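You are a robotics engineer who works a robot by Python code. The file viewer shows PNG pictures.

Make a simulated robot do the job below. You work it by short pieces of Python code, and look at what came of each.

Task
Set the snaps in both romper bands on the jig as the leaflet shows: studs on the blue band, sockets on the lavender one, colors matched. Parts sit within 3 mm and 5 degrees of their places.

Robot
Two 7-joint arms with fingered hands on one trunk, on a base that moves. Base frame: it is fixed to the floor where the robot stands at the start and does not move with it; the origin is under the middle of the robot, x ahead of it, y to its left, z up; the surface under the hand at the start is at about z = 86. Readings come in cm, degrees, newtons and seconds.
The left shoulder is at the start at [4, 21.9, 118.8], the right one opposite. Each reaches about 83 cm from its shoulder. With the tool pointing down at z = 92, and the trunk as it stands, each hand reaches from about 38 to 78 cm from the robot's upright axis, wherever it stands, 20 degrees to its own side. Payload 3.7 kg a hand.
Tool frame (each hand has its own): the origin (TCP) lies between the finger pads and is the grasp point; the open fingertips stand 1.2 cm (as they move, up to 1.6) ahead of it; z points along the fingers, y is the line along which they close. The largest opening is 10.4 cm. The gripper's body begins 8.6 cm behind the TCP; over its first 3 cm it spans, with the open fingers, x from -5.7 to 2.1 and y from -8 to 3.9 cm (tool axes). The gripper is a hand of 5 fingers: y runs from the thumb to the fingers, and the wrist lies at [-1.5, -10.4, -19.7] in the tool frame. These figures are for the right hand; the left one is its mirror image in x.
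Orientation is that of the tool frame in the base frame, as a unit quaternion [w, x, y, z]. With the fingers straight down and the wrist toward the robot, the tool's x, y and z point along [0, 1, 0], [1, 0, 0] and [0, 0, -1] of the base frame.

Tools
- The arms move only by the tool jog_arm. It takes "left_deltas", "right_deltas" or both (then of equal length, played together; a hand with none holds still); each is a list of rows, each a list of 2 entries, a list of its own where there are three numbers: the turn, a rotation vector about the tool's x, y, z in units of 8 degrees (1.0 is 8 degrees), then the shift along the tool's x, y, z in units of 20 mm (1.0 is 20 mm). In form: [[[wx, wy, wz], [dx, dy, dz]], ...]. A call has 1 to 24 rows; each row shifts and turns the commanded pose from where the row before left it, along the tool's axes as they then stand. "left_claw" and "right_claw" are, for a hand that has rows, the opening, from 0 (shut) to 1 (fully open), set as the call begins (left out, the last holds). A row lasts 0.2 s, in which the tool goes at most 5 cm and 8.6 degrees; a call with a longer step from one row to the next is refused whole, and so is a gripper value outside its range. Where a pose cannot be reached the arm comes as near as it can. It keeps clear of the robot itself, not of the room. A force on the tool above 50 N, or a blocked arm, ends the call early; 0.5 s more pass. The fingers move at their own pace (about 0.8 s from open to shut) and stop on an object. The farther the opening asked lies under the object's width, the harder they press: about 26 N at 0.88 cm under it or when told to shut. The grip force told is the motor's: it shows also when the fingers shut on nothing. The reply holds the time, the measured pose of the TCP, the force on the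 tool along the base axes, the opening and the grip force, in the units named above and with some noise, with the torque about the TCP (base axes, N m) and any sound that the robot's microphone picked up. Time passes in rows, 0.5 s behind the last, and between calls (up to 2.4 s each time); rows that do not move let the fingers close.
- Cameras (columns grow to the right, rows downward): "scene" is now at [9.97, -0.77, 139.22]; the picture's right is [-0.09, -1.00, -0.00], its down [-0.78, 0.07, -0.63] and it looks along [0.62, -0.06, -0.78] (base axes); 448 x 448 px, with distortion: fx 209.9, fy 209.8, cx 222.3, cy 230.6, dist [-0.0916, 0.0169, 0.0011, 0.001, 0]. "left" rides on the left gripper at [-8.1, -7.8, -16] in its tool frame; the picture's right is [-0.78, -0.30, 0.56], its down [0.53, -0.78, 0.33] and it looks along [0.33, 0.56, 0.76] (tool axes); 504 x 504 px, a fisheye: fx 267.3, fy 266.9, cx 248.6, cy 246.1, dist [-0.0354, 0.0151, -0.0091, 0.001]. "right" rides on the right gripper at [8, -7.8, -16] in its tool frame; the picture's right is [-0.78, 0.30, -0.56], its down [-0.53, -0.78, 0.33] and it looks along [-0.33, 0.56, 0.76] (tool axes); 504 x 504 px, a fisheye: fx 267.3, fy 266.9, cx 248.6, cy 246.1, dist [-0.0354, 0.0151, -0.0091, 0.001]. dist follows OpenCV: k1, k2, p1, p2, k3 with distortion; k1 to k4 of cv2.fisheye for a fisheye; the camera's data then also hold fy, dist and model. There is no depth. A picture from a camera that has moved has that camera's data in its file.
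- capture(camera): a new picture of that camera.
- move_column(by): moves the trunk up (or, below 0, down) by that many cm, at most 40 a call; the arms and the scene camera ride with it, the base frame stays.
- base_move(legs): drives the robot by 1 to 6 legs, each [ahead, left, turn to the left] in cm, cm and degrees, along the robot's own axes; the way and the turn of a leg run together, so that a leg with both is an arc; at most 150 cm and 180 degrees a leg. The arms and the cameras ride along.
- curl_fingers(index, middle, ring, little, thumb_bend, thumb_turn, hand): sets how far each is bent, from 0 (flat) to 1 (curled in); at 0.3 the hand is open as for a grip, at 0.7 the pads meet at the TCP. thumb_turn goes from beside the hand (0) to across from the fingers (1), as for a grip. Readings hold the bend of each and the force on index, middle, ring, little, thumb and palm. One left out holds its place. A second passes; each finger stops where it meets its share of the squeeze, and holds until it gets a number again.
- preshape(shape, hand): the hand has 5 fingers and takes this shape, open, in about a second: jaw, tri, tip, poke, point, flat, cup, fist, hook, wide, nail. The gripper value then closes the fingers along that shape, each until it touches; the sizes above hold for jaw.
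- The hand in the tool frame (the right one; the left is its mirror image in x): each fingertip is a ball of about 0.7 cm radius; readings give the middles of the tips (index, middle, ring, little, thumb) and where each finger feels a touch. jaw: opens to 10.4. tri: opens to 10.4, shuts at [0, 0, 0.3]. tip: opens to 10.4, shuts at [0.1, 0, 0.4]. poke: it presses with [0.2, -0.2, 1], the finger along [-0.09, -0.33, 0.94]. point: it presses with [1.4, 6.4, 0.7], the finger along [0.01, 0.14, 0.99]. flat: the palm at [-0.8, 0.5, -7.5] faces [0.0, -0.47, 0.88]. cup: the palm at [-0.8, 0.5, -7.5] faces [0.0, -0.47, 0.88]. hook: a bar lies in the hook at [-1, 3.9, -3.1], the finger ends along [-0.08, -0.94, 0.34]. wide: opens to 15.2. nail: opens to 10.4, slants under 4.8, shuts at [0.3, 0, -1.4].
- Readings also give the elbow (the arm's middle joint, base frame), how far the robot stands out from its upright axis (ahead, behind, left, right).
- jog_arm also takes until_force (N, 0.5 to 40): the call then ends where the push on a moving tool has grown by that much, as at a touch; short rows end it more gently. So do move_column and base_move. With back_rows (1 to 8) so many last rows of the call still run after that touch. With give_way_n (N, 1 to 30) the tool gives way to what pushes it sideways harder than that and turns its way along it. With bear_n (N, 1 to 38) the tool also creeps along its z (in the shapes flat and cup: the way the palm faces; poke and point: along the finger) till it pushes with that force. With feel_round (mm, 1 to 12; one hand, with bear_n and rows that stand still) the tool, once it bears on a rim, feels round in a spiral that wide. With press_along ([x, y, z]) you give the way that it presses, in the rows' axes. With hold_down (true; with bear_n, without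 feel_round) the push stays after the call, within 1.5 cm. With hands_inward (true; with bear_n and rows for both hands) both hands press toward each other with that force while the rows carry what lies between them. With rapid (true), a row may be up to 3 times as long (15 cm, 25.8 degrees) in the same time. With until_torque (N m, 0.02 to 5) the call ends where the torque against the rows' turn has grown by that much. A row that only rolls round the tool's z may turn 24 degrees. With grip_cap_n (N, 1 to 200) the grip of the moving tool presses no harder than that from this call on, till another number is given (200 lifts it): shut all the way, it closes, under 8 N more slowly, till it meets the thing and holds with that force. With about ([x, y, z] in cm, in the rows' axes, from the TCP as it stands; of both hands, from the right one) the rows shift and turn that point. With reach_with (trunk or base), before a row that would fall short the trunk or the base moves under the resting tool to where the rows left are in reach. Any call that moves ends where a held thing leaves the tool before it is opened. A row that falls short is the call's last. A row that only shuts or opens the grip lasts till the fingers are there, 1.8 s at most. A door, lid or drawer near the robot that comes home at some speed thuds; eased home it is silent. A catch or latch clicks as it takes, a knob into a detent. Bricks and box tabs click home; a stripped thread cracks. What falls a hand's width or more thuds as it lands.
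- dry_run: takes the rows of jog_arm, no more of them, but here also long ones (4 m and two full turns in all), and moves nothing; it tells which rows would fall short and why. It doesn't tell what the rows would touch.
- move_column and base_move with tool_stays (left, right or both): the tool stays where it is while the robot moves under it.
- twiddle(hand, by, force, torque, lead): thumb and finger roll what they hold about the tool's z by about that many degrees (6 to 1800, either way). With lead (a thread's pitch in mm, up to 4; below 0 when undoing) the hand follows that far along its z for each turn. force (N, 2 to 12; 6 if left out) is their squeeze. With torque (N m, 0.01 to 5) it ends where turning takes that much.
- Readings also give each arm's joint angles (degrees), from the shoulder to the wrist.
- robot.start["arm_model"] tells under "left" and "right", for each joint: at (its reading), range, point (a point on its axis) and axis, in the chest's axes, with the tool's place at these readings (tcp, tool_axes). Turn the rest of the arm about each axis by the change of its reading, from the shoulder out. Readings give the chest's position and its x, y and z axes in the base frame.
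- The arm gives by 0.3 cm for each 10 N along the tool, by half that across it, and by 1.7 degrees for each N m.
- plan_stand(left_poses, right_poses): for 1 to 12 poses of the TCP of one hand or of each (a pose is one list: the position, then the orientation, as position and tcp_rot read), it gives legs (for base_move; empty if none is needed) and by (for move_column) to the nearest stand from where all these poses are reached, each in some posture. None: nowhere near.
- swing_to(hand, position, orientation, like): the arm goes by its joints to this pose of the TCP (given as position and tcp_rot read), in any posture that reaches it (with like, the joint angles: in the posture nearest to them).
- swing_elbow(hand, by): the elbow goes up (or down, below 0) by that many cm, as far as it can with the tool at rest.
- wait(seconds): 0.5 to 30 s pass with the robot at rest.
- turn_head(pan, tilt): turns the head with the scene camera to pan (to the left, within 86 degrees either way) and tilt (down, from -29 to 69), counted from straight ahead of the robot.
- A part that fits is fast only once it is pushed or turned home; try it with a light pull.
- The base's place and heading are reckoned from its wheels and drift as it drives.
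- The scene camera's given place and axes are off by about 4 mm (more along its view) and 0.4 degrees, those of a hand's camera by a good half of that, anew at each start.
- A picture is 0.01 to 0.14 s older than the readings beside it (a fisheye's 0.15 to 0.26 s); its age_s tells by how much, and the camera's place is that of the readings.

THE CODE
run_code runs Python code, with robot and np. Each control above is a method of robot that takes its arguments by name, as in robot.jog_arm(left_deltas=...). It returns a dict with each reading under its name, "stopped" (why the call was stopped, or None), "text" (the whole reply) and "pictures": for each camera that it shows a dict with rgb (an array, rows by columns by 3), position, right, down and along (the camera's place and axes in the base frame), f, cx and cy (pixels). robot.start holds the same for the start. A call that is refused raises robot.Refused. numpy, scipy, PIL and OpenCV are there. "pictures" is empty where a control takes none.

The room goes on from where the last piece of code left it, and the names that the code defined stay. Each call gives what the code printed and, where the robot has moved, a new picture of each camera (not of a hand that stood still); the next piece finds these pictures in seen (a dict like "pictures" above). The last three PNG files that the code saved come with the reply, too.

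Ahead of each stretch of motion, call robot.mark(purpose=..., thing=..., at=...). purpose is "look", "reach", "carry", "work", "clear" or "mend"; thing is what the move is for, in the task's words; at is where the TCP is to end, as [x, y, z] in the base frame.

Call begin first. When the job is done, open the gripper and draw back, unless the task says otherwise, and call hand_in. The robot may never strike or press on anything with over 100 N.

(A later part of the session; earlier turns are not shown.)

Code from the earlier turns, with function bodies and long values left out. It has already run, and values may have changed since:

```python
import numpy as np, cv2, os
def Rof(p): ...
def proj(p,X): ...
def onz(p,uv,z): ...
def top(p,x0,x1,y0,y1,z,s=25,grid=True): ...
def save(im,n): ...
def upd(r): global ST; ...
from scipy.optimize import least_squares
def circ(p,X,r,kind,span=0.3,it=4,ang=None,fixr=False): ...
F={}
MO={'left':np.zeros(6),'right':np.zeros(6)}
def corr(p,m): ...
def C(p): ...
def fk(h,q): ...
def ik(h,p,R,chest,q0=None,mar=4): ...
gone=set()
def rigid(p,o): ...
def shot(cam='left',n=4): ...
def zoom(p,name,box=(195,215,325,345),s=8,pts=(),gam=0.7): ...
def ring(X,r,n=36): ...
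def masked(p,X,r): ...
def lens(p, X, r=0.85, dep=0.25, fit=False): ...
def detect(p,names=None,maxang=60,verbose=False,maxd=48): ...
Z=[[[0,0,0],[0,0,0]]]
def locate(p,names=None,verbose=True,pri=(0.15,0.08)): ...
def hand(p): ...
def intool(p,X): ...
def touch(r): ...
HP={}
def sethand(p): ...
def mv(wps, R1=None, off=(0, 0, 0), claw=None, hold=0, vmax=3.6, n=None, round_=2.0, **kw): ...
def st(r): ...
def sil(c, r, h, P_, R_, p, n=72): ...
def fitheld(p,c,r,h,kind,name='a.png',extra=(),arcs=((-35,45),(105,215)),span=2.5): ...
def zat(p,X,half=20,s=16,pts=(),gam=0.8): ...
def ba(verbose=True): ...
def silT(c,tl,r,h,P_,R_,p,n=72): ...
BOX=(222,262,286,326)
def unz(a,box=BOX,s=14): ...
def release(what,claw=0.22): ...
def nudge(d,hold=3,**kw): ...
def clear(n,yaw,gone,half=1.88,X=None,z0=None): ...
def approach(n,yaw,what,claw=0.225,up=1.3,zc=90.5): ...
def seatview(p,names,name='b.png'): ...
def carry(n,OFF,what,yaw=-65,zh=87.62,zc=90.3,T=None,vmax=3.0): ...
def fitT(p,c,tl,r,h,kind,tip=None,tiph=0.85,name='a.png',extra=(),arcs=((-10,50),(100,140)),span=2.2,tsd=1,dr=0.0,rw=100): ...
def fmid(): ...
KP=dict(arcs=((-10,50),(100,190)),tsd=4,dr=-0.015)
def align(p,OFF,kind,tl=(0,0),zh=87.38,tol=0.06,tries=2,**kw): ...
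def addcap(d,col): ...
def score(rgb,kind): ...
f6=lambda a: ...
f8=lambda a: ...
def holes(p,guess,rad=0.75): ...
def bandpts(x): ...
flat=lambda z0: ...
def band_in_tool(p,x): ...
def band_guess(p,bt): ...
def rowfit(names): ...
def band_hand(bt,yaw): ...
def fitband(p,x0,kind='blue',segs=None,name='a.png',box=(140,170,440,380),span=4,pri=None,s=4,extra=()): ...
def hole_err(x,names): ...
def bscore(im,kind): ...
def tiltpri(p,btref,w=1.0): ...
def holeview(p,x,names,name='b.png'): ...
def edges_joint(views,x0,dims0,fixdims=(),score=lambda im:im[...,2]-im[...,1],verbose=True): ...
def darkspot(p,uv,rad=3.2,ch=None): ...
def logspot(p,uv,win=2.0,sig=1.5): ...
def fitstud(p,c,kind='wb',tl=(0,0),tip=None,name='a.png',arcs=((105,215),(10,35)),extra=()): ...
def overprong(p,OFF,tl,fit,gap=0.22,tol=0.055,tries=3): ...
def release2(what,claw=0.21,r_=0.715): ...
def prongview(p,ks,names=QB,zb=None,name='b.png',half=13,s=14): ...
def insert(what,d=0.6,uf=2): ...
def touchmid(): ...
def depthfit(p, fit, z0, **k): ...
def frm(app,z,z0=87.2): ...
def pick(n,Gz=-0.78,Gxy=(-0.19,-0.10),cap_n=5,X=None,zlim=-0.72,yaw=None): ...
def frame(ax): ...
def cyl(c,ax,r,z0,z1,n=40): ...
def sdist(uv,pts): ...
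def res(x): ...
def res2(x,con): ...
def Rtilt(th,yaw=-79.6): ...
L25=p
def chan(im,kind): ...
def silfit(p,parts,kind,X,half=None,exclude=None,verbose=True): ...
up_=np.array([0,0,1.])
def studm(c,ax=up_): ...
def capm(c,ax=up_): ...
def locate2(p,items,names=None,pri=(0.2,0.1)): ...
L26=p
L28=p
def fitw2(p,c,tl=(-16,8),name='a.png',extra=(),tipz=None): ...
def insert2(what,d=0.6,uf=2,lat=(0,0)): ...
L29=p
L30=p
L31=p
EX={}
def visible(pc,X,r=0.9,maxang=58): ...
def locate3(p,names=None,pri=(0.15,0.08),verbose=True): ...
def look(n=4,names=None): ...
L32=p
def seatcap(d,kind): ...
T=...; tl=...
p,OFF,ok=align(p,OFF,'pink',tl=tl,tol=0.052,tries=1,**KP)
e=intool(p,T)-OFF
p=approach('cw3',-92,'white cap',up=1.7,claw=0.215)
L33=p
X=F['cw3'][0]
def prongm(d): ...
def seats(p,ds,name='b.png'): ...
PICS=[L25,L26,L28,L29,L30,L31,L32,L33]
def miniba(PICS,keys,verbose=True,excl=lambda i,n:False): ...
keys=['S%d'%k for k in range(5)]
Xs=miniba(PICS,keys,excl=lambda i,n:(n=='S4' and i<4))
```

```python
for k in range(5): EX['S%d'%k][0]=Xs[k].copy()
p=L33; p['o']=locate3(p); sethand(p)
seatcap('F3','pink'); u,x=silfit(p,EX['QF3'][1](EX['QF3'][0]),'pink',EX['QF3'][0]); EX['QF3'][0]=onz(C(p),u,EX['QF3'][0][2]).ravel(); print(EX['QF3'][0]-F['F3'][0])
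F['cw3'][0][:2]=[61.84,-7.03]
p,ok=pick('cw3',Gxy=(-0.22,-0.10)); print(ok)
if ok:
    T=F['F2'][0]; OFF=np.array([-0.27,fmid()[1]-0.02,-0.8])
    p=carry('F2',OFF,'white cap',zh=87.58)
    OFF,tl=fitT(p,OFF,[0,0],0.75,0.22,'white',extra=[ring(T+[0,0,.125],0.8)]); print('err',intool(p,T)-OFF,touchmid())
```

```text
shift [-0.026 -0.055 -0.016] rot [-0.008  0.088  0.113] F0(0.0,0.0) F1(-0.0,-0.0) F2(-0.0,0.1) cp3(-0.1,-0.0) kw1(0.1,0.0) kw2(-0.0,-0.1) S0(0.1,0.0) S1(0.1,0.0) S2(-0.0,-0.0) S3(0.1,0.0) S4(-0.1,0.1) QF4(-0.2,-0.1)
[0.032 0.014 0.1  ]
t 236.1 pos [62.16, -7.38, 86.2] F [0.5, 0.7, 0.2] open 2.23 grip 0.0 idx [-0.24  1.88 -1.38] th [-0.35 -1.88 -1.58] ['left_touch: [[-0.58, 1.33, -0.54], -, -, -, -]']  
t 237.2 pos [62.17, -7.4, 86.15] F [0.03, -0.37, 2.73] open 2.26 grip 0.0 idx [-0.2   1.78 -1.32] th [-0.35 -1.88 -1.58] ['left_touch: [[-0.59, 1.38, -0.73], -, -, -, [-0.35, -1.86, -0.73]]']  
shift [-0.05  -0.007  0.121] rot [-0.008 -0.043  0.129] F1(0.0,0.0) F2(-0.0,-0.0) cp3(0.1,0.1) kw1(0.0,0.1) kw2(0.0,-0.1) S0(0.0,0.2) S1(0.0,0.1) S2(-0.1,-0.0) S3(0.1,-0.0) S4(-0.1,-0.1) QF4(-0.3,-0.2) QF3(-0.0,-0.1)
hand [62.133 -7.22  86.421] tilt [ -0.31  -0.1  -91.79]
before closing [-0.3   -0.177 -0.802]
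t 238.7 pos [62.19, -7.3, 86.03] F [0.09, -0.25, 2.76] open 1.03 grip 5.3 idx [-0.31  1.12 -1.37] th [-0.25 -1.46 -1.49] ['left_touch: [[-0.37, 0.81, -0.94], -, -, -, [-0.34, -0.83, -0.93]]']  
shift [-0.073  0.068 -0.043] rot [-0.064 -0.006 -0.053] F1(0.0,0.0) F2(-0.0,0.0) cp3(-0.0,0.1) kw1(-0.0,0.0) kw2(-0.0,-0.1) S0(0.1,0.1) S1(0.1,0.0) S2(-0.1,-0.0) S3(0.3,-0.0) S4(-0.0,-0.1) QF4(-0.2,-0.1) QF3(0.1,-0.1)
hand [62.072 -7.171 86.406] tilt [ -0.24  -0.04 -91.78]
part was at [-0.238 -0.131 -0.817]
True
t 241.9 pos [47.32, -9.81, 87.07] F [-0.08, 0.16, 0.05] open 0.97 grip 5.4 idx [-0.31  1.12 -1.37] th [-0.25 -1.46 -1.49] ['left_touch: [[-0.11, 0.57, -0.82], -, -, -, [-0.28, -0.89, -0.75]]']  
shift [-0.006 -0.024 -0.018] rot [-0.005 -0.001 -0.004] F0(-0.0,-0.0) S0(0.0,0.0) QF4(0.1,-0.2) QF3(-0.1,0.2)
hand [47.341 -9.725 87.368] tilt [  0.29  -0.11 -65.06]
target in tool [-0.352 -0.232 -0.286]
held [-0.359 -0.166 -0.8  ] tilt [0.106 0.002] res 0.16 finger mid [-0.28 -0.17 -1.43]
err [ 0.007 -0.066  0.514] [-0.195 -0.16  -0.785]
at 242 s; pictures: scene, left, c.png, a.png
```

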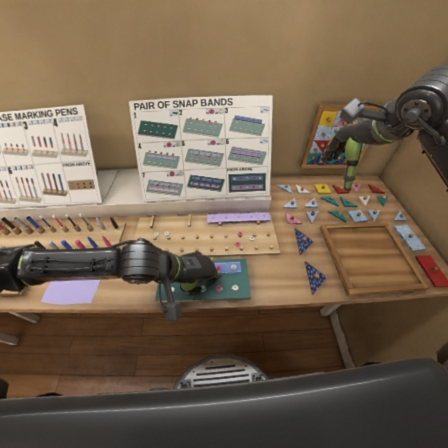

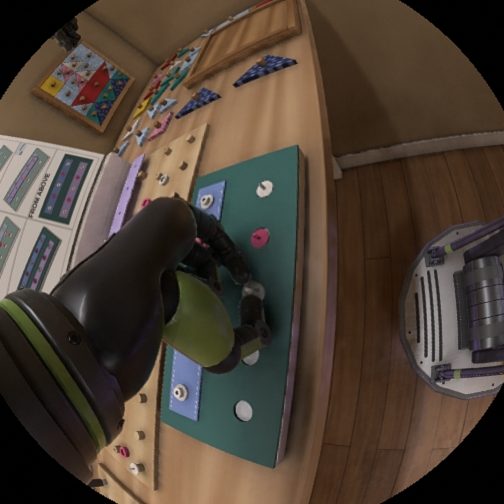

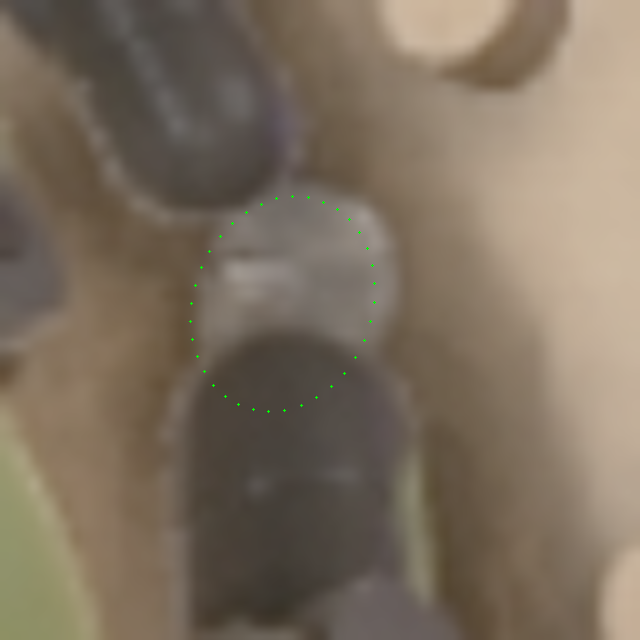

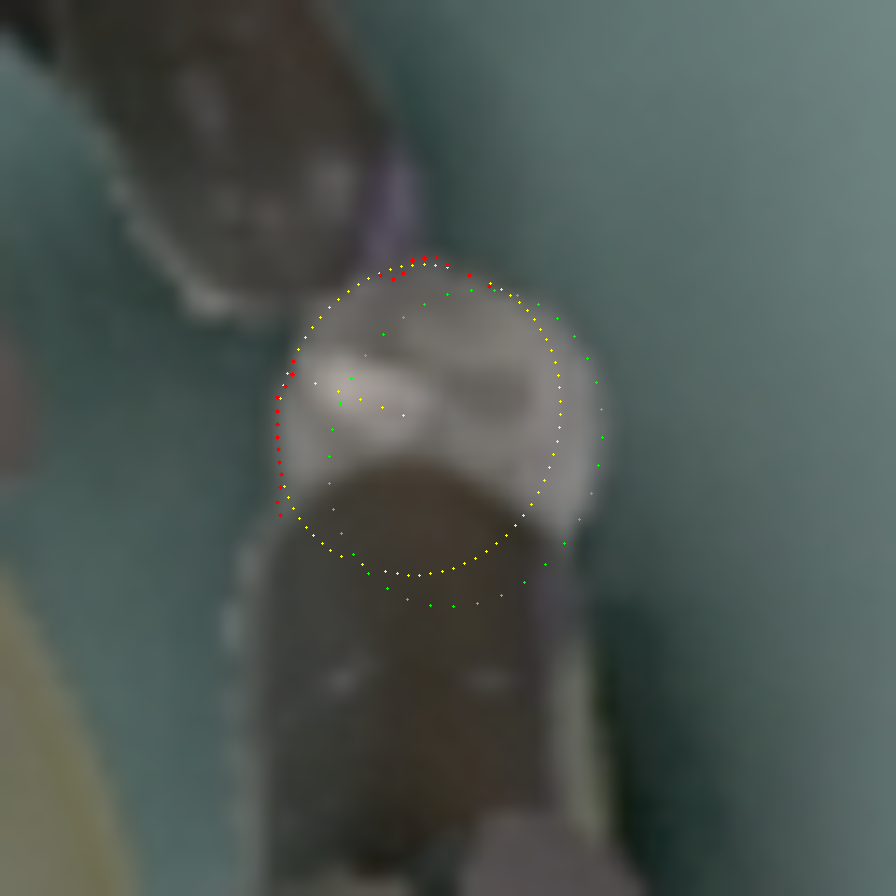

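```python
p,OFF,ok=align(p,OFF,'white',tol=0.055,tries=2); e=intool(p,T)-OFF; print(ok,e)
if np.hypot(*e[:2])<0.062: p=release('white cap')
```

```text
t 242.8 pos [47.33, -9.79, 87.09] F [-0.13, 0.24, -0.39] open 0.97 grip 5.0 idx [-0.31  1.12 -1.37] th [-0.25 -1.46 -1.49] ['left_touch: [[-0.21, 0.54, -0.72], -, -, -, [-0.32, -0.87, -0.8]]']  
shift [-0.001 -0.033 -0.024] rot [-0.003  0.004  0.005] F0(0.0,-0.0) S0(-0.0,0.0) QF4(0.1,-0.1) QF3(-0.1,0.2)
hand [47.354 -9.713 87.383] tilt [  0.29  -0.12 -65.1 ]
held [-0.358 -0.165 -0.8  ] tilt [0.086 0.017] res 0.12 finger mid [-0.28 -0.17 -1.43]
err [-0.011 -0.061  0.53 ]
t 243.7 pos [47.34, -9.78, 87.08] F [0.0, -0.35, -0.23] open 0.97 grip 4.8 idx [-0.31  1.12 -1.37] th [-0.25 -1.46 -1.49] ['left_touch: [[-0.18, 0.52, -0.83], -, -, -, [-0.29, -0.89, -0.82]]']  
shift [-0.008 -0.038 -0.022] rot [-0.003  0.005  0.011] F0(0.0,-0.0) S0(0.0,0.0) QF4(0.1,-0.2) QF3(-0.1,0.2)
hand [47.356 -9.704 87.374] tilt [  0.3   -0.11 -65.09]
held [-0.356 -0.161 -0.8  ] tilt [0.165 0.034] res 0.14 finger mid [-0.28 -0.17 -1.43]
err [-0.019 -0.058  0.52 ]
False [-0.019 -0.058  0.52 ]
t 245.2 pos [47.33, -9.79, 87.08] F [0.16, 0.03, -0.09] open 2.35 grip 0.0 idx [-0.09  1.9  -1.43] th [-0.18 -1.95 -1.46] []  
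shift [-0.01  -0.032 -0.016] rot [-0.003  0.002  0.006] F0(0.0,-0.0) S0(0.0,0.0) QF4(0.1,-0.1) QF3(-0.1,0.1)
hand [47.355 -9.708 87.38 ] tilt [  0.3   -0.11 -65.09]
at 245 s; pictures: scene, left, b.png, a.png
```

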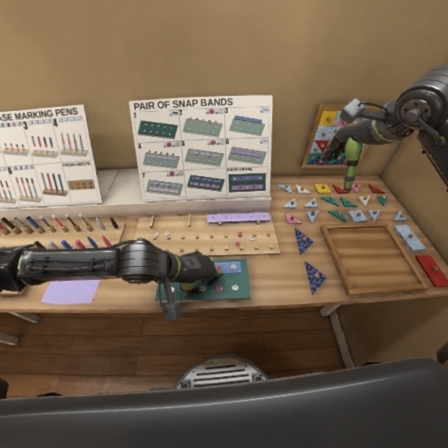

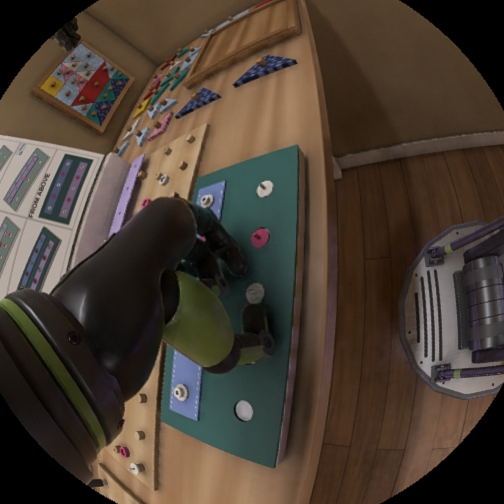

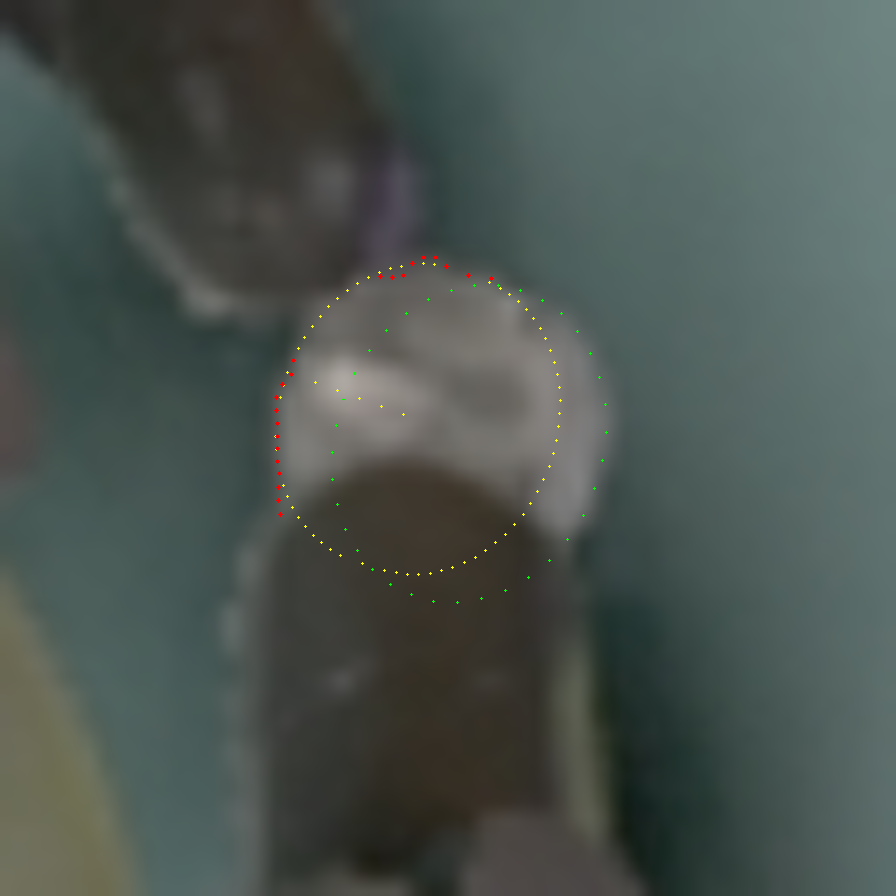

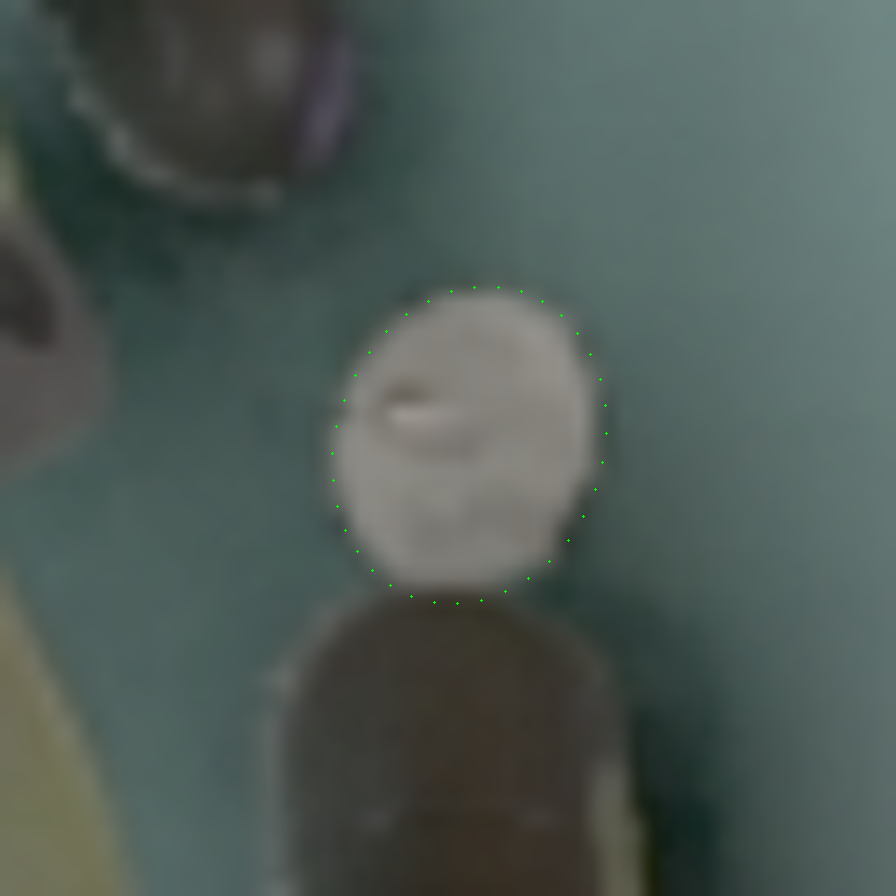

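```python
def addq(p,d,kind):
    seatcap(d,kind); n='Q'+d
    if visible(C(p),EX[n][0]):
        u,x=silfit(p,EX[n][1](EX[n][0]),kind,EX[n][0]); EX[n][0]=onz(C(p),u,EX[n][0][2]).ravel(); print(n,EX[n][0]-F[d][0],x[4])
p=approach('cp3',-96,'pink cap',up=1.7,claw=0.215); L34=p
addq(p,'F2','w')
X=F['cp3'][0]; print(circ(C(p),X,0.77,'pink',span=0.4,it=5),X)
save(zat(p,X,half=32,s=10,pts=[ring(X,0.75)]),'a.png'); seats(p,['F2','F3','F4'])
```

```text
t 247.8 pos [60.67, -20.58, 87.69] F [-0.29, 0.14, -0.03] open 2.35 grip 0.0 idx [-0.09  1.9  -1.43] th [-0.2  -1.88 -1.61] []  
shift [-0.094  0.057  0.073] rot [-0.028  0.011 -0.016] hl0(0.1,-0.2) hl1(-0.1,0.1) S2(-0.0,-0.0) S3(0.5,0.1) S4(-0.0,0.1) QF4(-0.4,-0.1) QF3(0.1,0.1)
hand [ 60.673 -20.349  88.   ] tilt [ -0.33  -0.19 -95.79]
part in tool [-0.018  0.113  0.838]
(array([ 60.622, -20.456,  87.163]), np.float64(0.7506988269537865), 0.012097123241590131) [ 60.642 -20.464  87.163]
visible ['F3', 'F4']
at 248 s; pictures: scene, left, a.png, b.png
```

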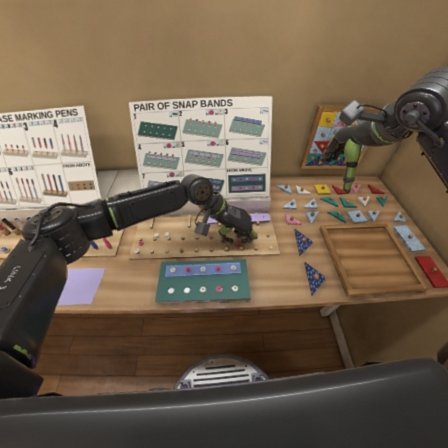

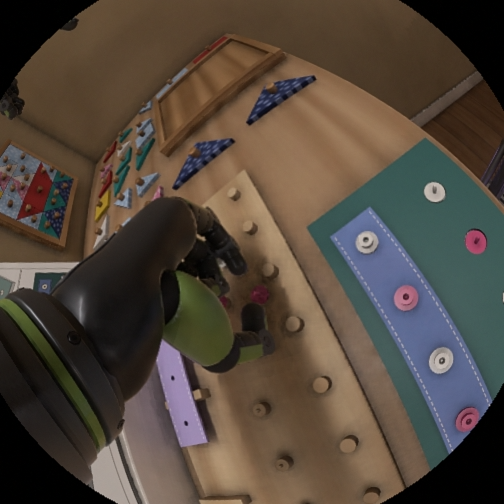

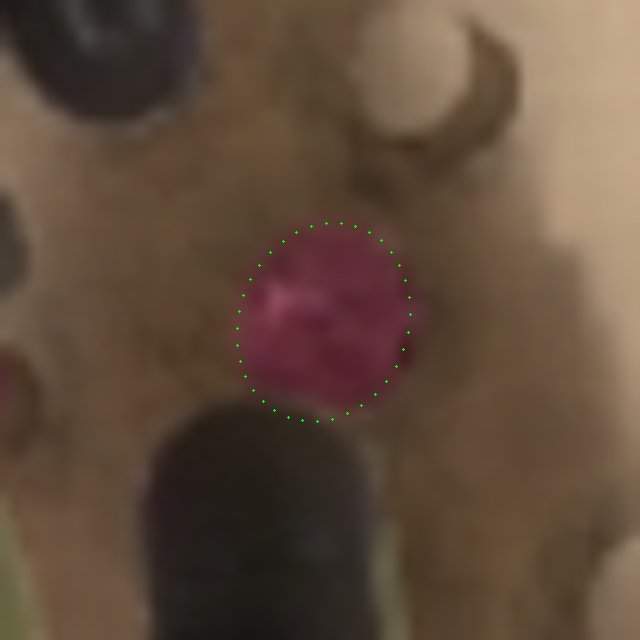

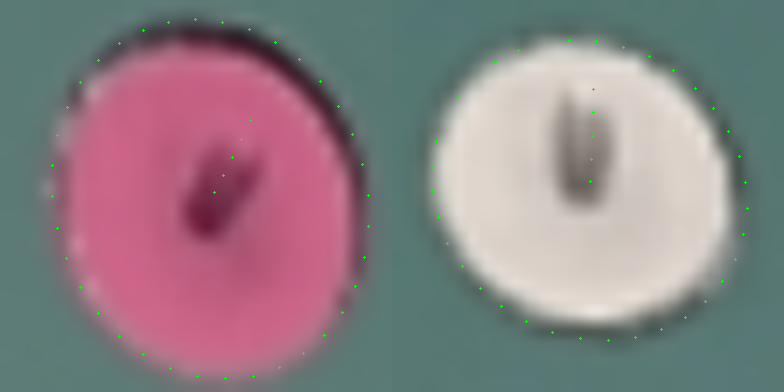

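```python
p,ok=pick('cp3',Gxy=(-0.19,-0.10)); print(ok)
if ok:
    T=F['F1'][0]; OFF=np.array([-0.28,fmid()[1]-0.02,-0.8])
    p=carry('F1',OFF,'pink cap',zh=87.6)
    OFF,tl=fitT(p,OFF,[0,0],0.75,0.22,'pink',extra=[ring(T+[0,0,.125],0.8)],**KP); print('err',intool(p,T)-OFF,touchmid())
```

```text
t 248.8 pos [60.78, -20.86, 86.11] F [0.7, 0.5, 0.6] open 2.3 grip 0.1 idx [-0.35  1.9  -1.41] th [-0.2  -1.88 -1.61] ['left_touch: [[-0.62, 1.48, -0.75], -, -, -, -]']  
t 250.1 pos [60.84, -20.92, 86.24] F [-0.3, -0.17, 2.32] open 2.22 grip 0.1 idx [-0.24  1.79 -1.39] th [-0.22 -1.83 -1.49] ['left_touch: [[-0.64, 1.43, -0.7], -, -, -, [-0.31, -1.85, -0.66]]']  
shift [-0.045  0.128 -0.093] rot [-0.055  0.011 -0.027] hl0(0.1,-0.1) hl1(-0.1,0.0) S2(-0.0,0.0) S3(0.6,0.1) S4(-0.0,0.1) QF4(-0.4,-0.1) QF3(0.1,0.1)
hand [ 60.877 -20.636  86.338] tilt [ -0.31  -0.04 -96.01]
before closing [-0.254 -0.143 -0.825]
t 251.6 pos [60.83, -20.87, 86.22] F [-0.05, -0.16, 3.17] open 0.97 grip 4.9 idx [-0.42  1.09 -1.39] th [-0.37 -1.46 -1.44] ['left_touch: [[-0.39, 0.8, -0.84], -, -, -, [-0.24, -0.82, -0.98]]']  
shift [-0.068  0.085 -0.104] rot [-0.024  0.017  0.003] hl0(0.0,-0.2) hl1(-0.1,0.1) S2(0.0,-0.0) S3(0.6,0.2) S4(-0.0,0.1) QF4(-0.5,-0.1) QF3(0.1,-0.0)
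hand [ 60.84  -20.641  86.317] tilt [ -0.33  -0.03 -96.01]
part was at [-0.218 -0.151 -0.846]
True
t 255.8 pos [47.34, -5.74, 87.19] F [-0.02, 0.3, 0.17] open 0.91 grip 5.3 idx [-0.42  1.09 -1.39] th [-0.37 -1.46 -1.44] ['left_touch: [[-0.17, 0.55, -0.8], -, -, -, [-0.27, -0.92, -0.87]]']  
shift [0.101 0.105 0.023] rot [-0.009 -0.001  0.016] S4(-0.1,0.0) QF4(-0.1,-0.1) QF3(-0.0,0.2) QF2(0.2,-0.1)
hand [47.451 -5.747 87.402] tilt [ -0.03  -0.1  -65.01]
target in tool [-0.181 -0.364 -0.247]
held [-0.35  -0.175 -0.8  ] tilt [2.057 1.094] res 0.07 finger mid [-0.395 -0.185 -1.415]
err [ 0.169 -0.19   0.553] [-0.22  -0.185 -0.835]
at 256 s; pictures: scene, left, c.png, a.png
```

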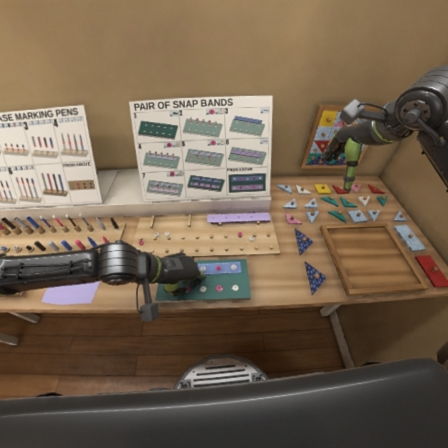

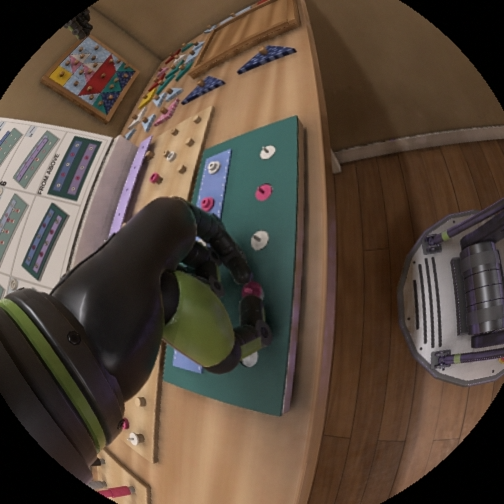

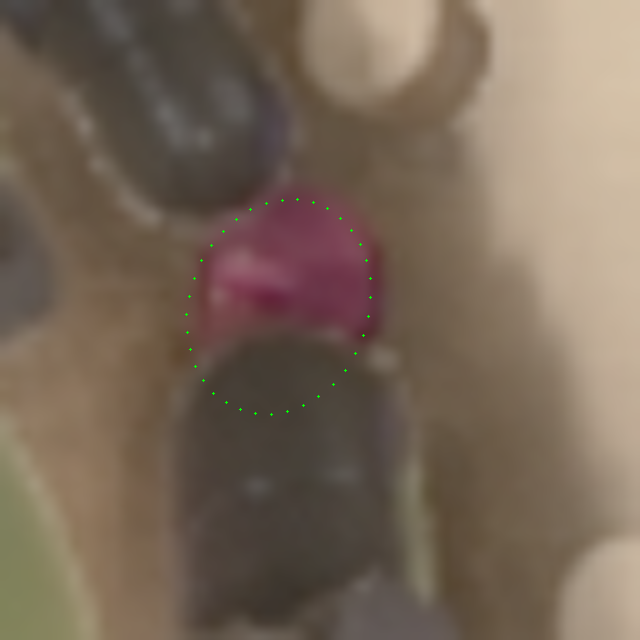

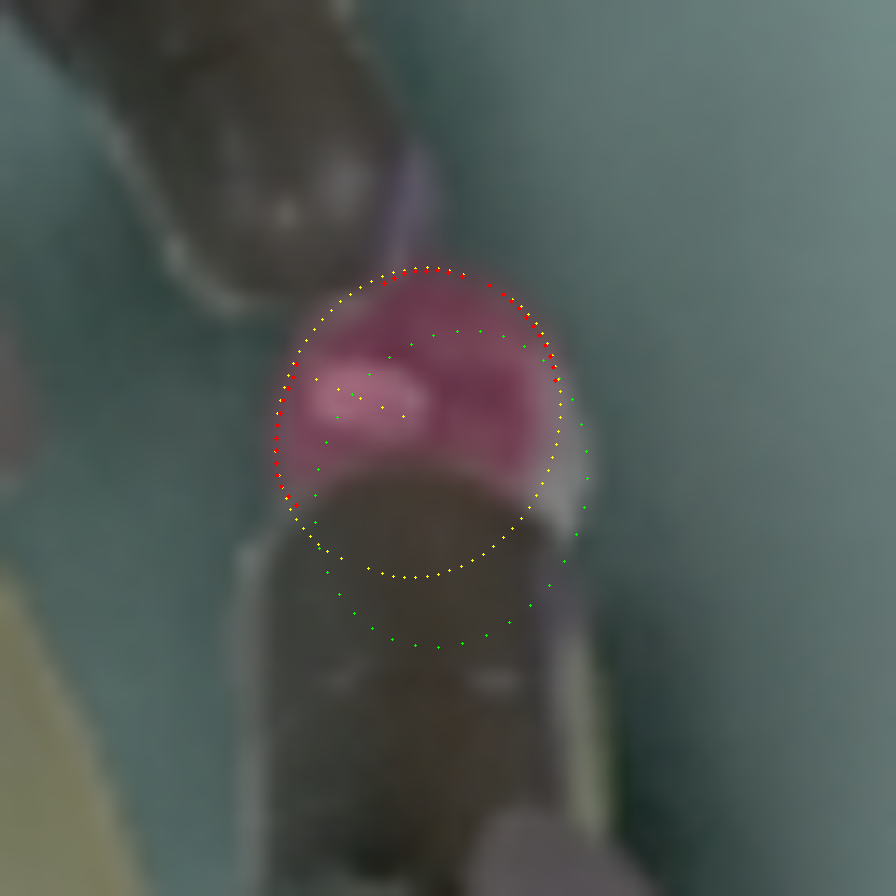

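```python
p,OFF,ok=align(p,OFF,'pink',tl=tl,tol=0.062,tries=2,**KP); e=intool(p,T)-OFF; print(ok,e)
if np.hypot(*e[:2])<0.065: p=release('pink cap')
```

```text
t 256.7 pos [47.54, -5.62, 87.11] F [-0.26, -0.14, -0.24] open 0.91 grip 4.9 idx [-0.42  1.09 -1.39] th [-0.37 -1.46 -1.44] ['left_touch: [[-0.2, 0.64, -0.85], -, -, -, [-0.34, -0.89, -0.94]]']  
shift [ 0.076 -0.043 -0.012] rot [0.006 0.002 0.015] S4(-0.2,0.2) QF4(0.1,-0.2) QF3(0.0,0.2) QF2(0.0,-0.1)
hand [47.568 -5.553 87.376] tilt [ -0.04   0.02 -65.04]
held [-0.343 -0.164 -0.8  ] tilt [4.312 1.072] res 0.08 finger mid [-0.395 -0.185 -1.415]
err [-0.026 -0.074  0.528]
t 257.6 pos [47.54, -5.62, 87.1] F [-0.16, 0.39, -0.19] open 0.91 grip 4.9 idx [-0.42  1.09 -1.39] th [-0.37 -1.46 -1.44] ['left_touch: [[-0.17, 0.65, -0.81], -, -, -, [-0.27, -0.81, -0.93]]']  
shift [ 0.064 -0.042 -0.   ] rot [ 0.007 -0.001  0.007] S4(-0.2,0.2) QF4(0.2,-0.2) QF3(0.0,0.2) QF2(-0.0,-0.1)
hand [47.555 -5.551 87.376] tilt [ -0.04   0.03 -65.03]
held [-0.341 -0.16  -0.8  ] tilt [5.75  1.502] res 0.07 finger mid [-0.395 -0.185 -1.415]
err [-0.018 -0.071  0.528]
False [-0.018 -0.071  0.528]
at 258 s; pictures: scene, b.png
```

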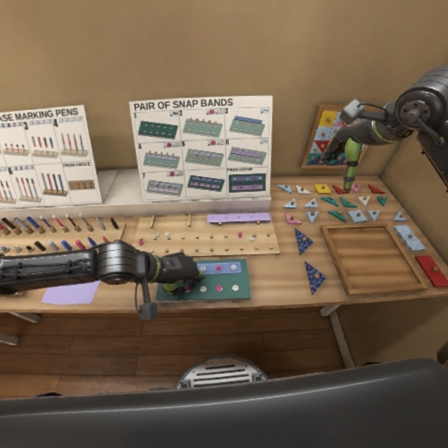

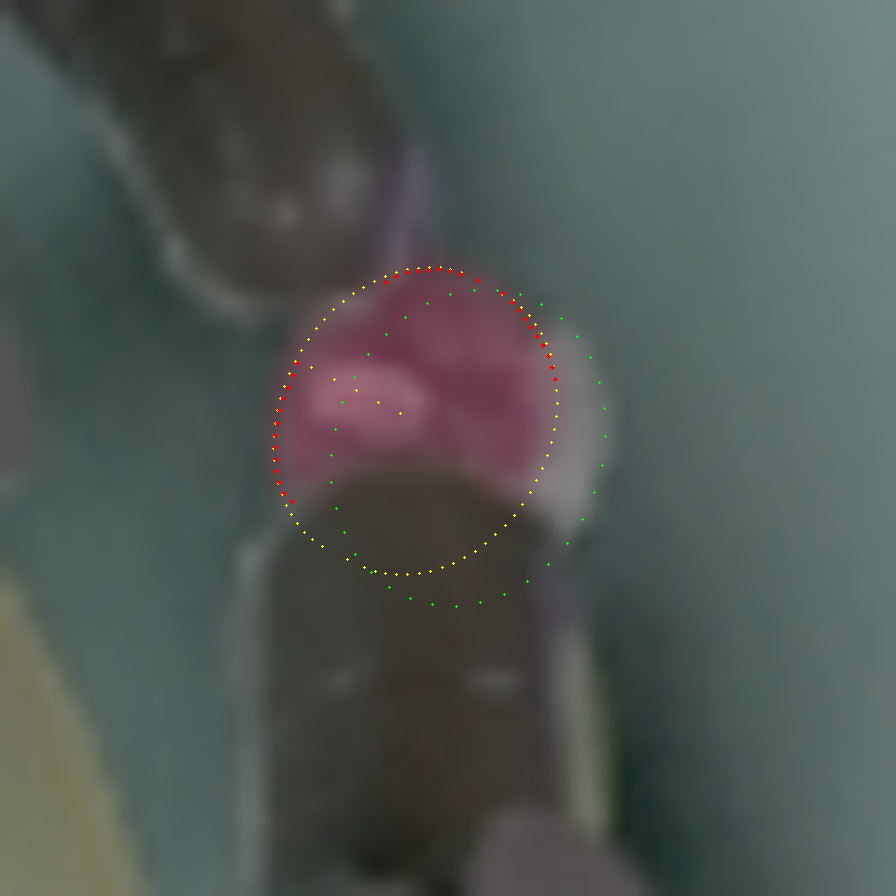

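```python
p=release('pink cap')
```

```text
t 259.0 pos [47.54, -5.62, 87.1] F [-0.08, -0.08, 0.08] open 2.32 grip 0.2 idx [-0.27  1.84 -1.31] th [-0.33 -1.94 -1.52] []  
shift [ 0.061 -0.04  -0.004] rot [ 0.007 -0.001  0.007] S4(-0.2,0.2) QF4(0.1,-0.2) QF3(0.0,0.1) QF2(-0.0,-0.1)
hand [47.553 -5.551 87.382] tilt [ -0.04   0.03 -65.04]
at 259 s; pictures: scene, left, a.png
```

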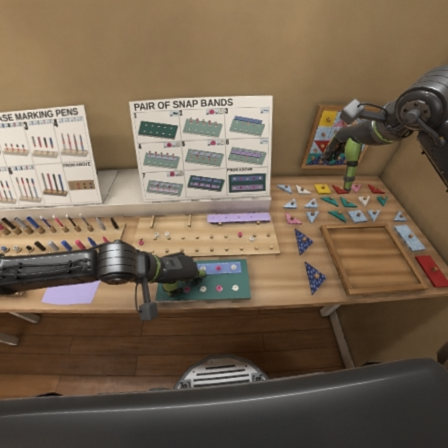

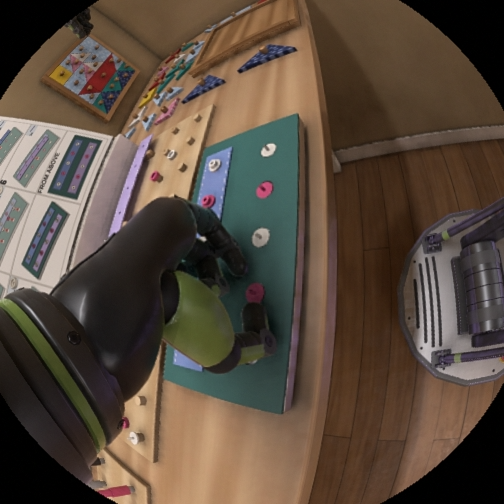

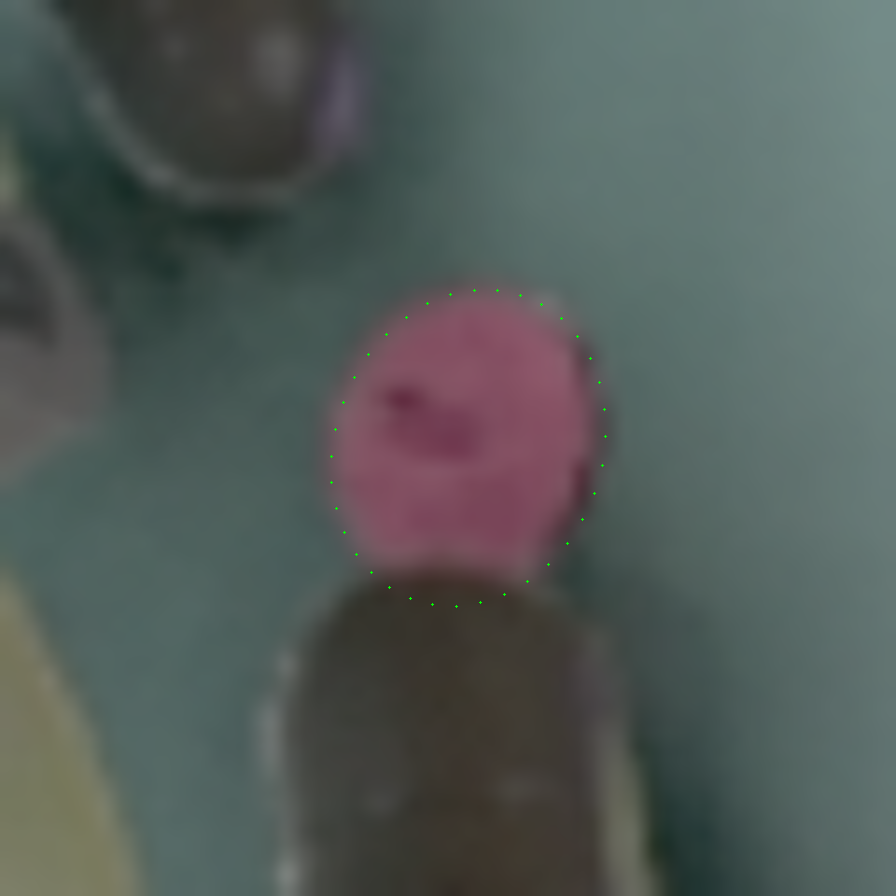

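```python
p=approach('cw1',-75,'white cap',up=1.4,claw=0.215); L35=p
addq(p,'F1','pink')
X=F['cw1'][0]; print(circ(C(p),X,0.77,'white',span=0.4,it=5),X)
save(zat(p,X,half=32,s=10,pts=[ring(X,0.75)]),'a.png'); seats(p,['F1','F2','F3','F4'])
```

```text
t 261.7 pos [60.72, 9.79, 88.37] F [-0.17, 0.19, 0.24] open 2.32 grip 0.1 idx [-0.27  1.84 -1.31] th [-0.33 -1.94 -1.52] []  
shift [-0.056 -0.062  0.097] rot [-0.028 -0.007 -0.027] F0(-0.1,0.0) S0(0.1,0.2) S1(0.0,-0.1) S2(0.1,-0.3) QF2(0.2,-0.3)
hand [60.659  9.788 88.603] tilt [  0.21   0.08 -75.1 ]
part in tool [-0.096 -0.039  0.63 ]
QF1 [-0.008 -0.036  0.1  ] -0.3559004426145251
(array([60.618,  9.759, 87.973]), np.float64(0.7777044982288454), 0.036131600805253) [60.558  9.804 87.973]
visible ['F1', 'F2']
at 262 s; pictures: scene, left, a.png, b.png
```

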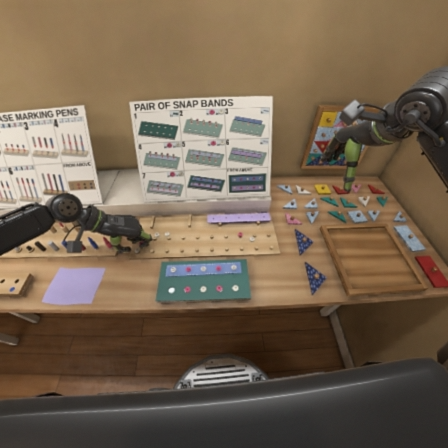

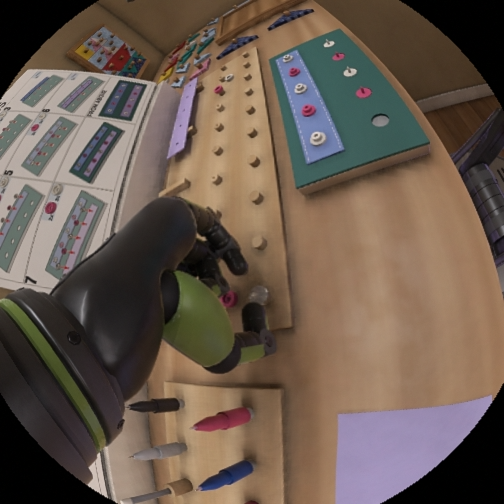

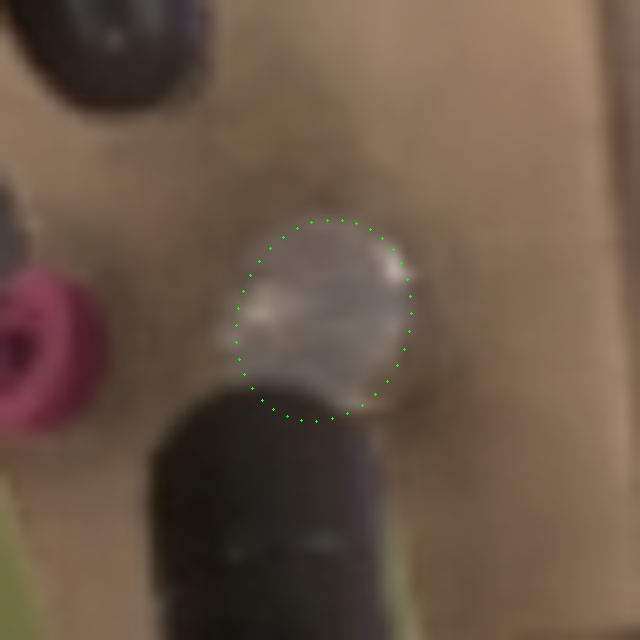

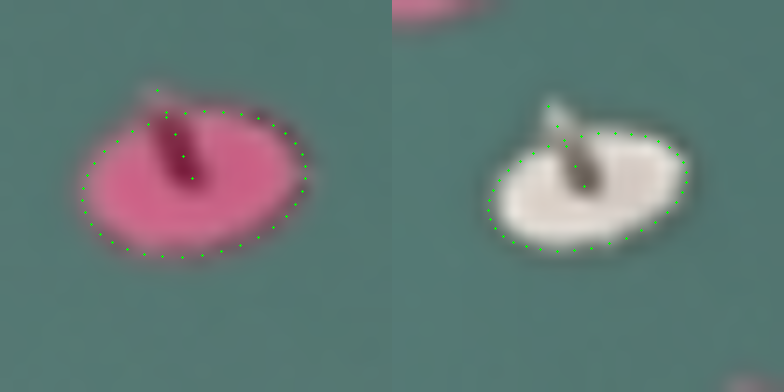

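```python
def relocate(p,add,sd_add=0.3,pri=(0.12,0.07)):
    m=MO[p['cam']]; o=detect(C(p)); X=[F[n][0] for n in o]; U_=[o[n] for n in o]; sd=[0.15]*len(o); ns=list(o)
    for n,(c,md,kind) in EX.items():
        if visible(C(p),c):
            u,x=silfit(p,md(c),kind,c)
            if np.hypot(*x[:2])<5 and abs(x[4])<0.8: X.append(c); U_.append(u); sd.append(0.35); ns.append(n)
    for n,c,u in add: X.append(c); U_.append(u); sd.append(sd_add); ns.append(n)
    X=np.array(X); U_=np.array(U_); sd=np.array(sd)
    def rs(d): return np.r_[((proj(corr(p,m+d),X)-U_)/sd[:,None]).ravel(),d[:3]/pri[0],d[3:]/pri[1]]
    f=least_squares(rs,p['dp'],x_scale=0.1); p['dp']=f.x; sethand(p)
    print('shift',f.x[:3]@Rof(p),'rot',f.x[3:],' '.join('%s(%.1f,%.1f)'%(n,*e) for n,e in zip(ns,U_-proj(C(p),X))),'hand',HP['p'])
u,x=silfit(p,[cyl(X,up_,0.75,-0.11,0.11)],'w',X,exclude=45); print(x)
relocate(p,[('cw1',X,u)]); print(intool(p,X))
save(top(C(p),56,68,-2,13,87.84,s=60),'b.png'); save(top(C(L33),56,68,-2,13,87.84,s=60),'c.png')
```

```text
[-0.286 -0.354  0.591  0.794 -0.056]
shift [-0.059 -0.043  0.094] rot [-0.018 -0.005 -0.064] F0(-0.0,0.1) S0(0.1,0.3) S1(0.0,-0.0) S2(0.1,-0.2) QF2(0.2,-0.3) QF1(-0.0,0.0) cw1(-0.2,-0.2) hand [60.654  9.804 88.599]
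[-0.094 -0.022  0.626]
at 262 s; pictures: b.png, c.png
```

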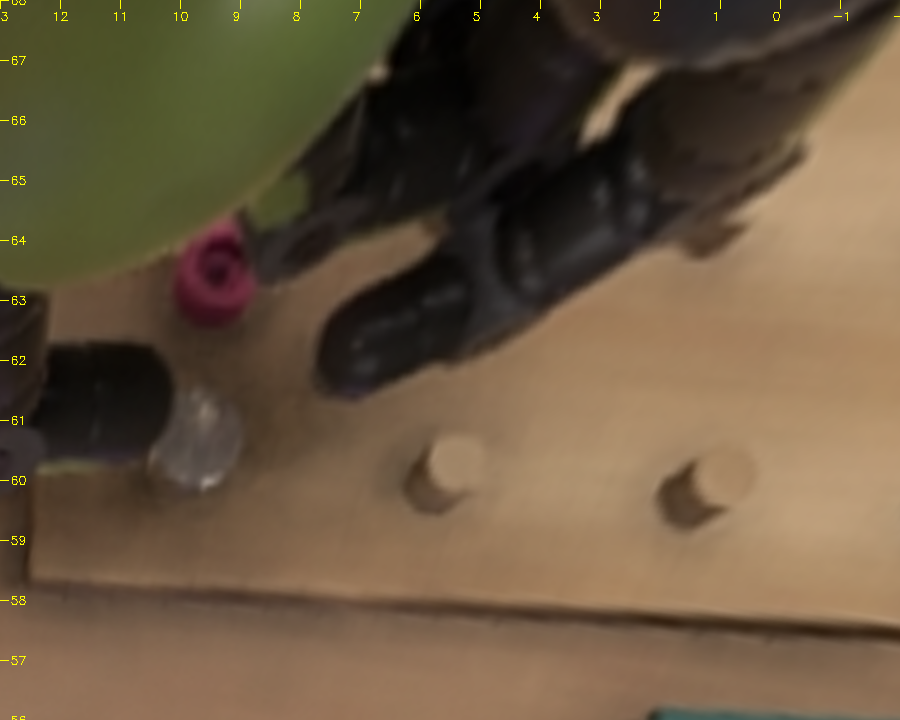

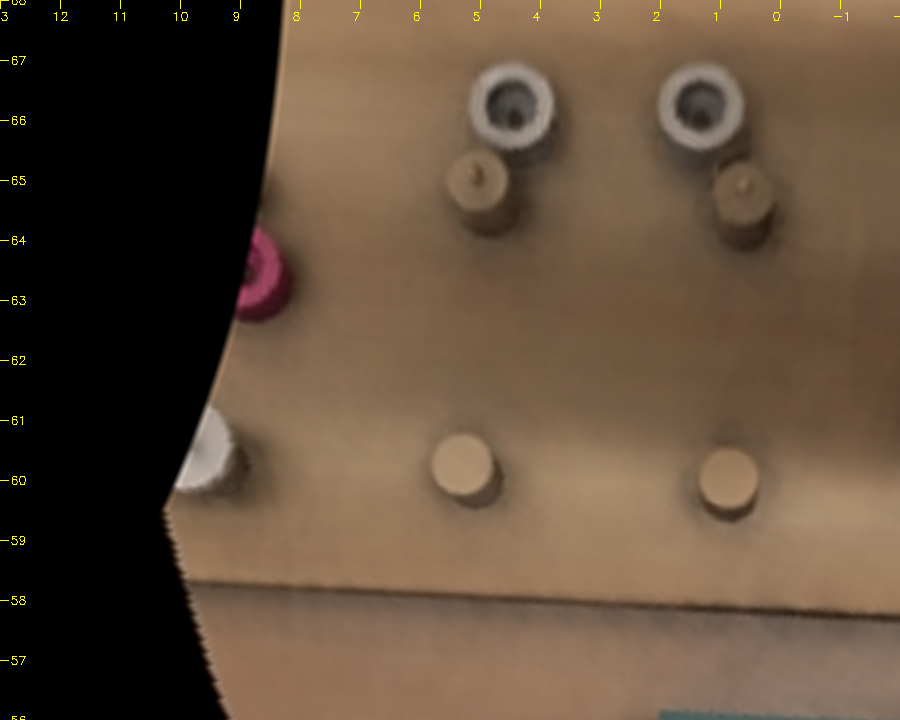

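```python
def postpick(n,X,Gp=(-0.22,-0.1,-0.82),r_=0.75):
    mv([X+[0,0,0.5],X],None,Gp,n=4,round_=0.3,hold=3)
    p=look(6); e=intool(p,X); print('before closing',e)
    if abs(e[2]-Gp[2])>0.075 or abs(e[0]-Gp[0])>0.17 or abs(e[1]-Gp[1])>0.17:
        print('NOT CLOSED'); zoom(p,'a.png',box=(215,235,305,365),s=8,pts=[ring(X,r_)]); return p,False
    r=upd(robot.jog_arm(left_deltas=Z*5,left_claw=0.0,grip_cap_n=5)); st(r)
    if r['left_finger_force']<3.7:
        r=upd(robot.jog_arm(left_deltas=Z*3)); st(r)
    gone.add(n); p=look(6); zoom(p,'c.png',box=BOX,s=10,gam=0.55,pts=[ring(X,r_)])
    return p,(r['left_finger_force']>3.5 and 0.6<r['left_opening']<1.6)
p,ok=postpick('cw1',np.array([60.57,9.79,87.97])); print(ok)
```

```text
t 263.1 pos [60.77, 9.74, 86.93] F [-0.27, 0.05, -0.24] open 2.32 grip 0.0 idx [-0.27  1.84 -1.31] th [-0.33 -1.94 -1.52] []  
shift [-0.086 -0.104 -0.034] rot [0.004 0.007 0.047] F0(0.0,-0.0) S0(0.2,0.2) S1(0.0,0.1) S2(-0.1,-0.0) QF2(-0.1,-0.2) QF1(-0.2,-0.0)
hand [60.712  9.775 87.235] tilt [  0.08   0.04 -75.27]
before closing [-0.133 -0.051 -0.735]
NOT CLOSED
False
at 263 s; pictures: scene, left, a.png
```

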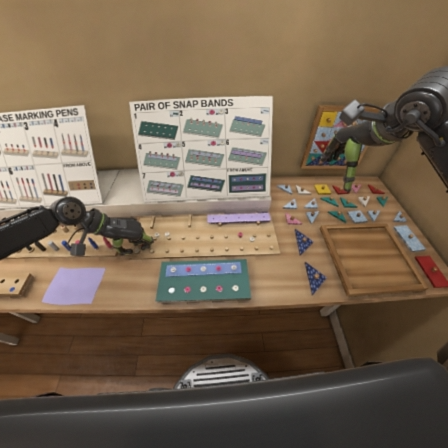

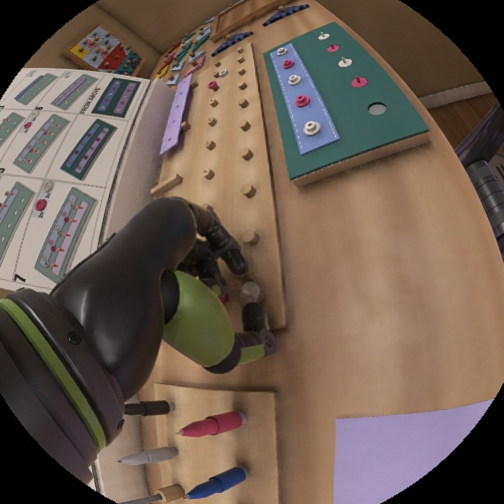

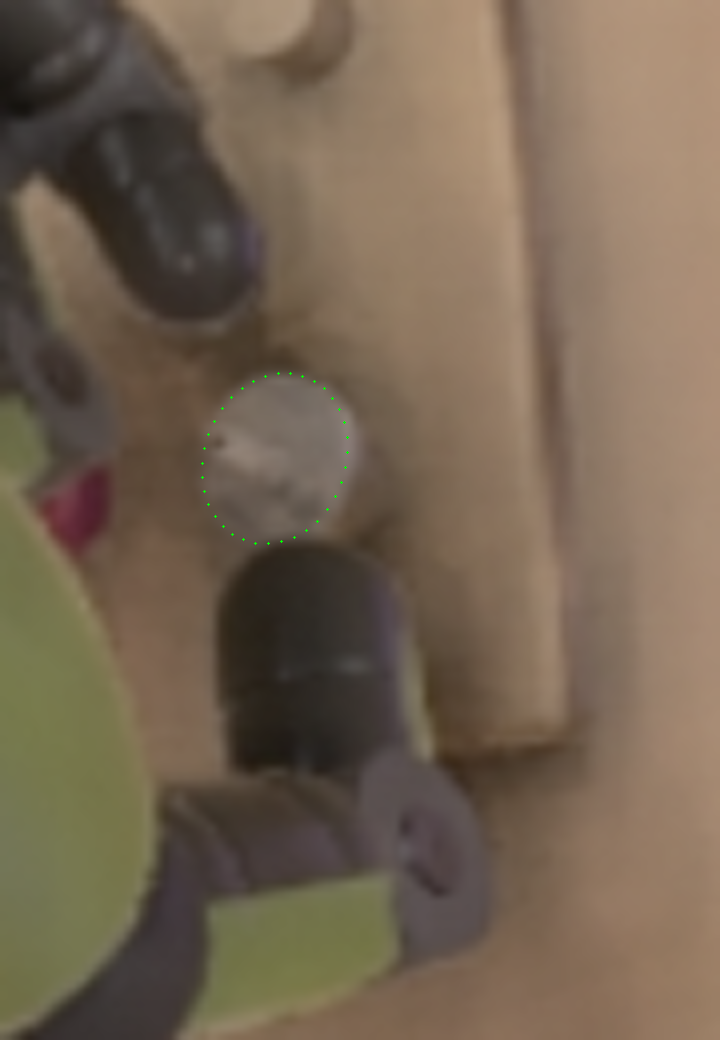

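```python
r=upd(robot.jog_arm(left_deltas=[[[0,0,0],[0.03,0.02,0.045]]]+Z*1)); st(r)
r=upd(robot.jog_arm(left_deltas=Z*5,left_claw=0.0,grip_cap_n=5)); st(r)
X=np.array([60.57,9.79,87.97]); gone.add('cw1'); p=look(6); print(intool(p,X)); zoom(p,'c.png',box=BOX,s=12,gam=0.55,pts=[ring(X,0.75)])
```

```text
t 263.6 pos [60.81, 9.79, 86.79] F [0.0, -0.2, 0.2] open 2.32 grip 0.0 idx [-0.27  1.84 -1.31] th [-0.33 -1.94 -1.52] []  
t 265.4 pos [60.82, 9.64, 86.98] F [-0.21, 0.25, 1.58] open 0.93 grip 5.1 idx [-0.45  1.08 -1.38] th [-0.3  -1.36 -1.46] ['left_touch: [[-0.26, 0.58, -0.98], -, -, -, [-0.19, -0.92, -0.79]]']  
shift [ 0.038 -0.042  0.09 ] rot [ 0.015 -0.021  0.04 ] F0(0.0,-0.0) S0(0.2,0.4) S1(0.0,0.2) S2(0.1,-0.0) QF2(-0.2,-0.2) QF1(-0.2,-0.0)
hand [60.802  9.752 87.207] tilt [  0.02   0.04 -75.22]
[-0.215 -0.096 -0.763]
at 265 s; pictures: scene, left, c.png
```

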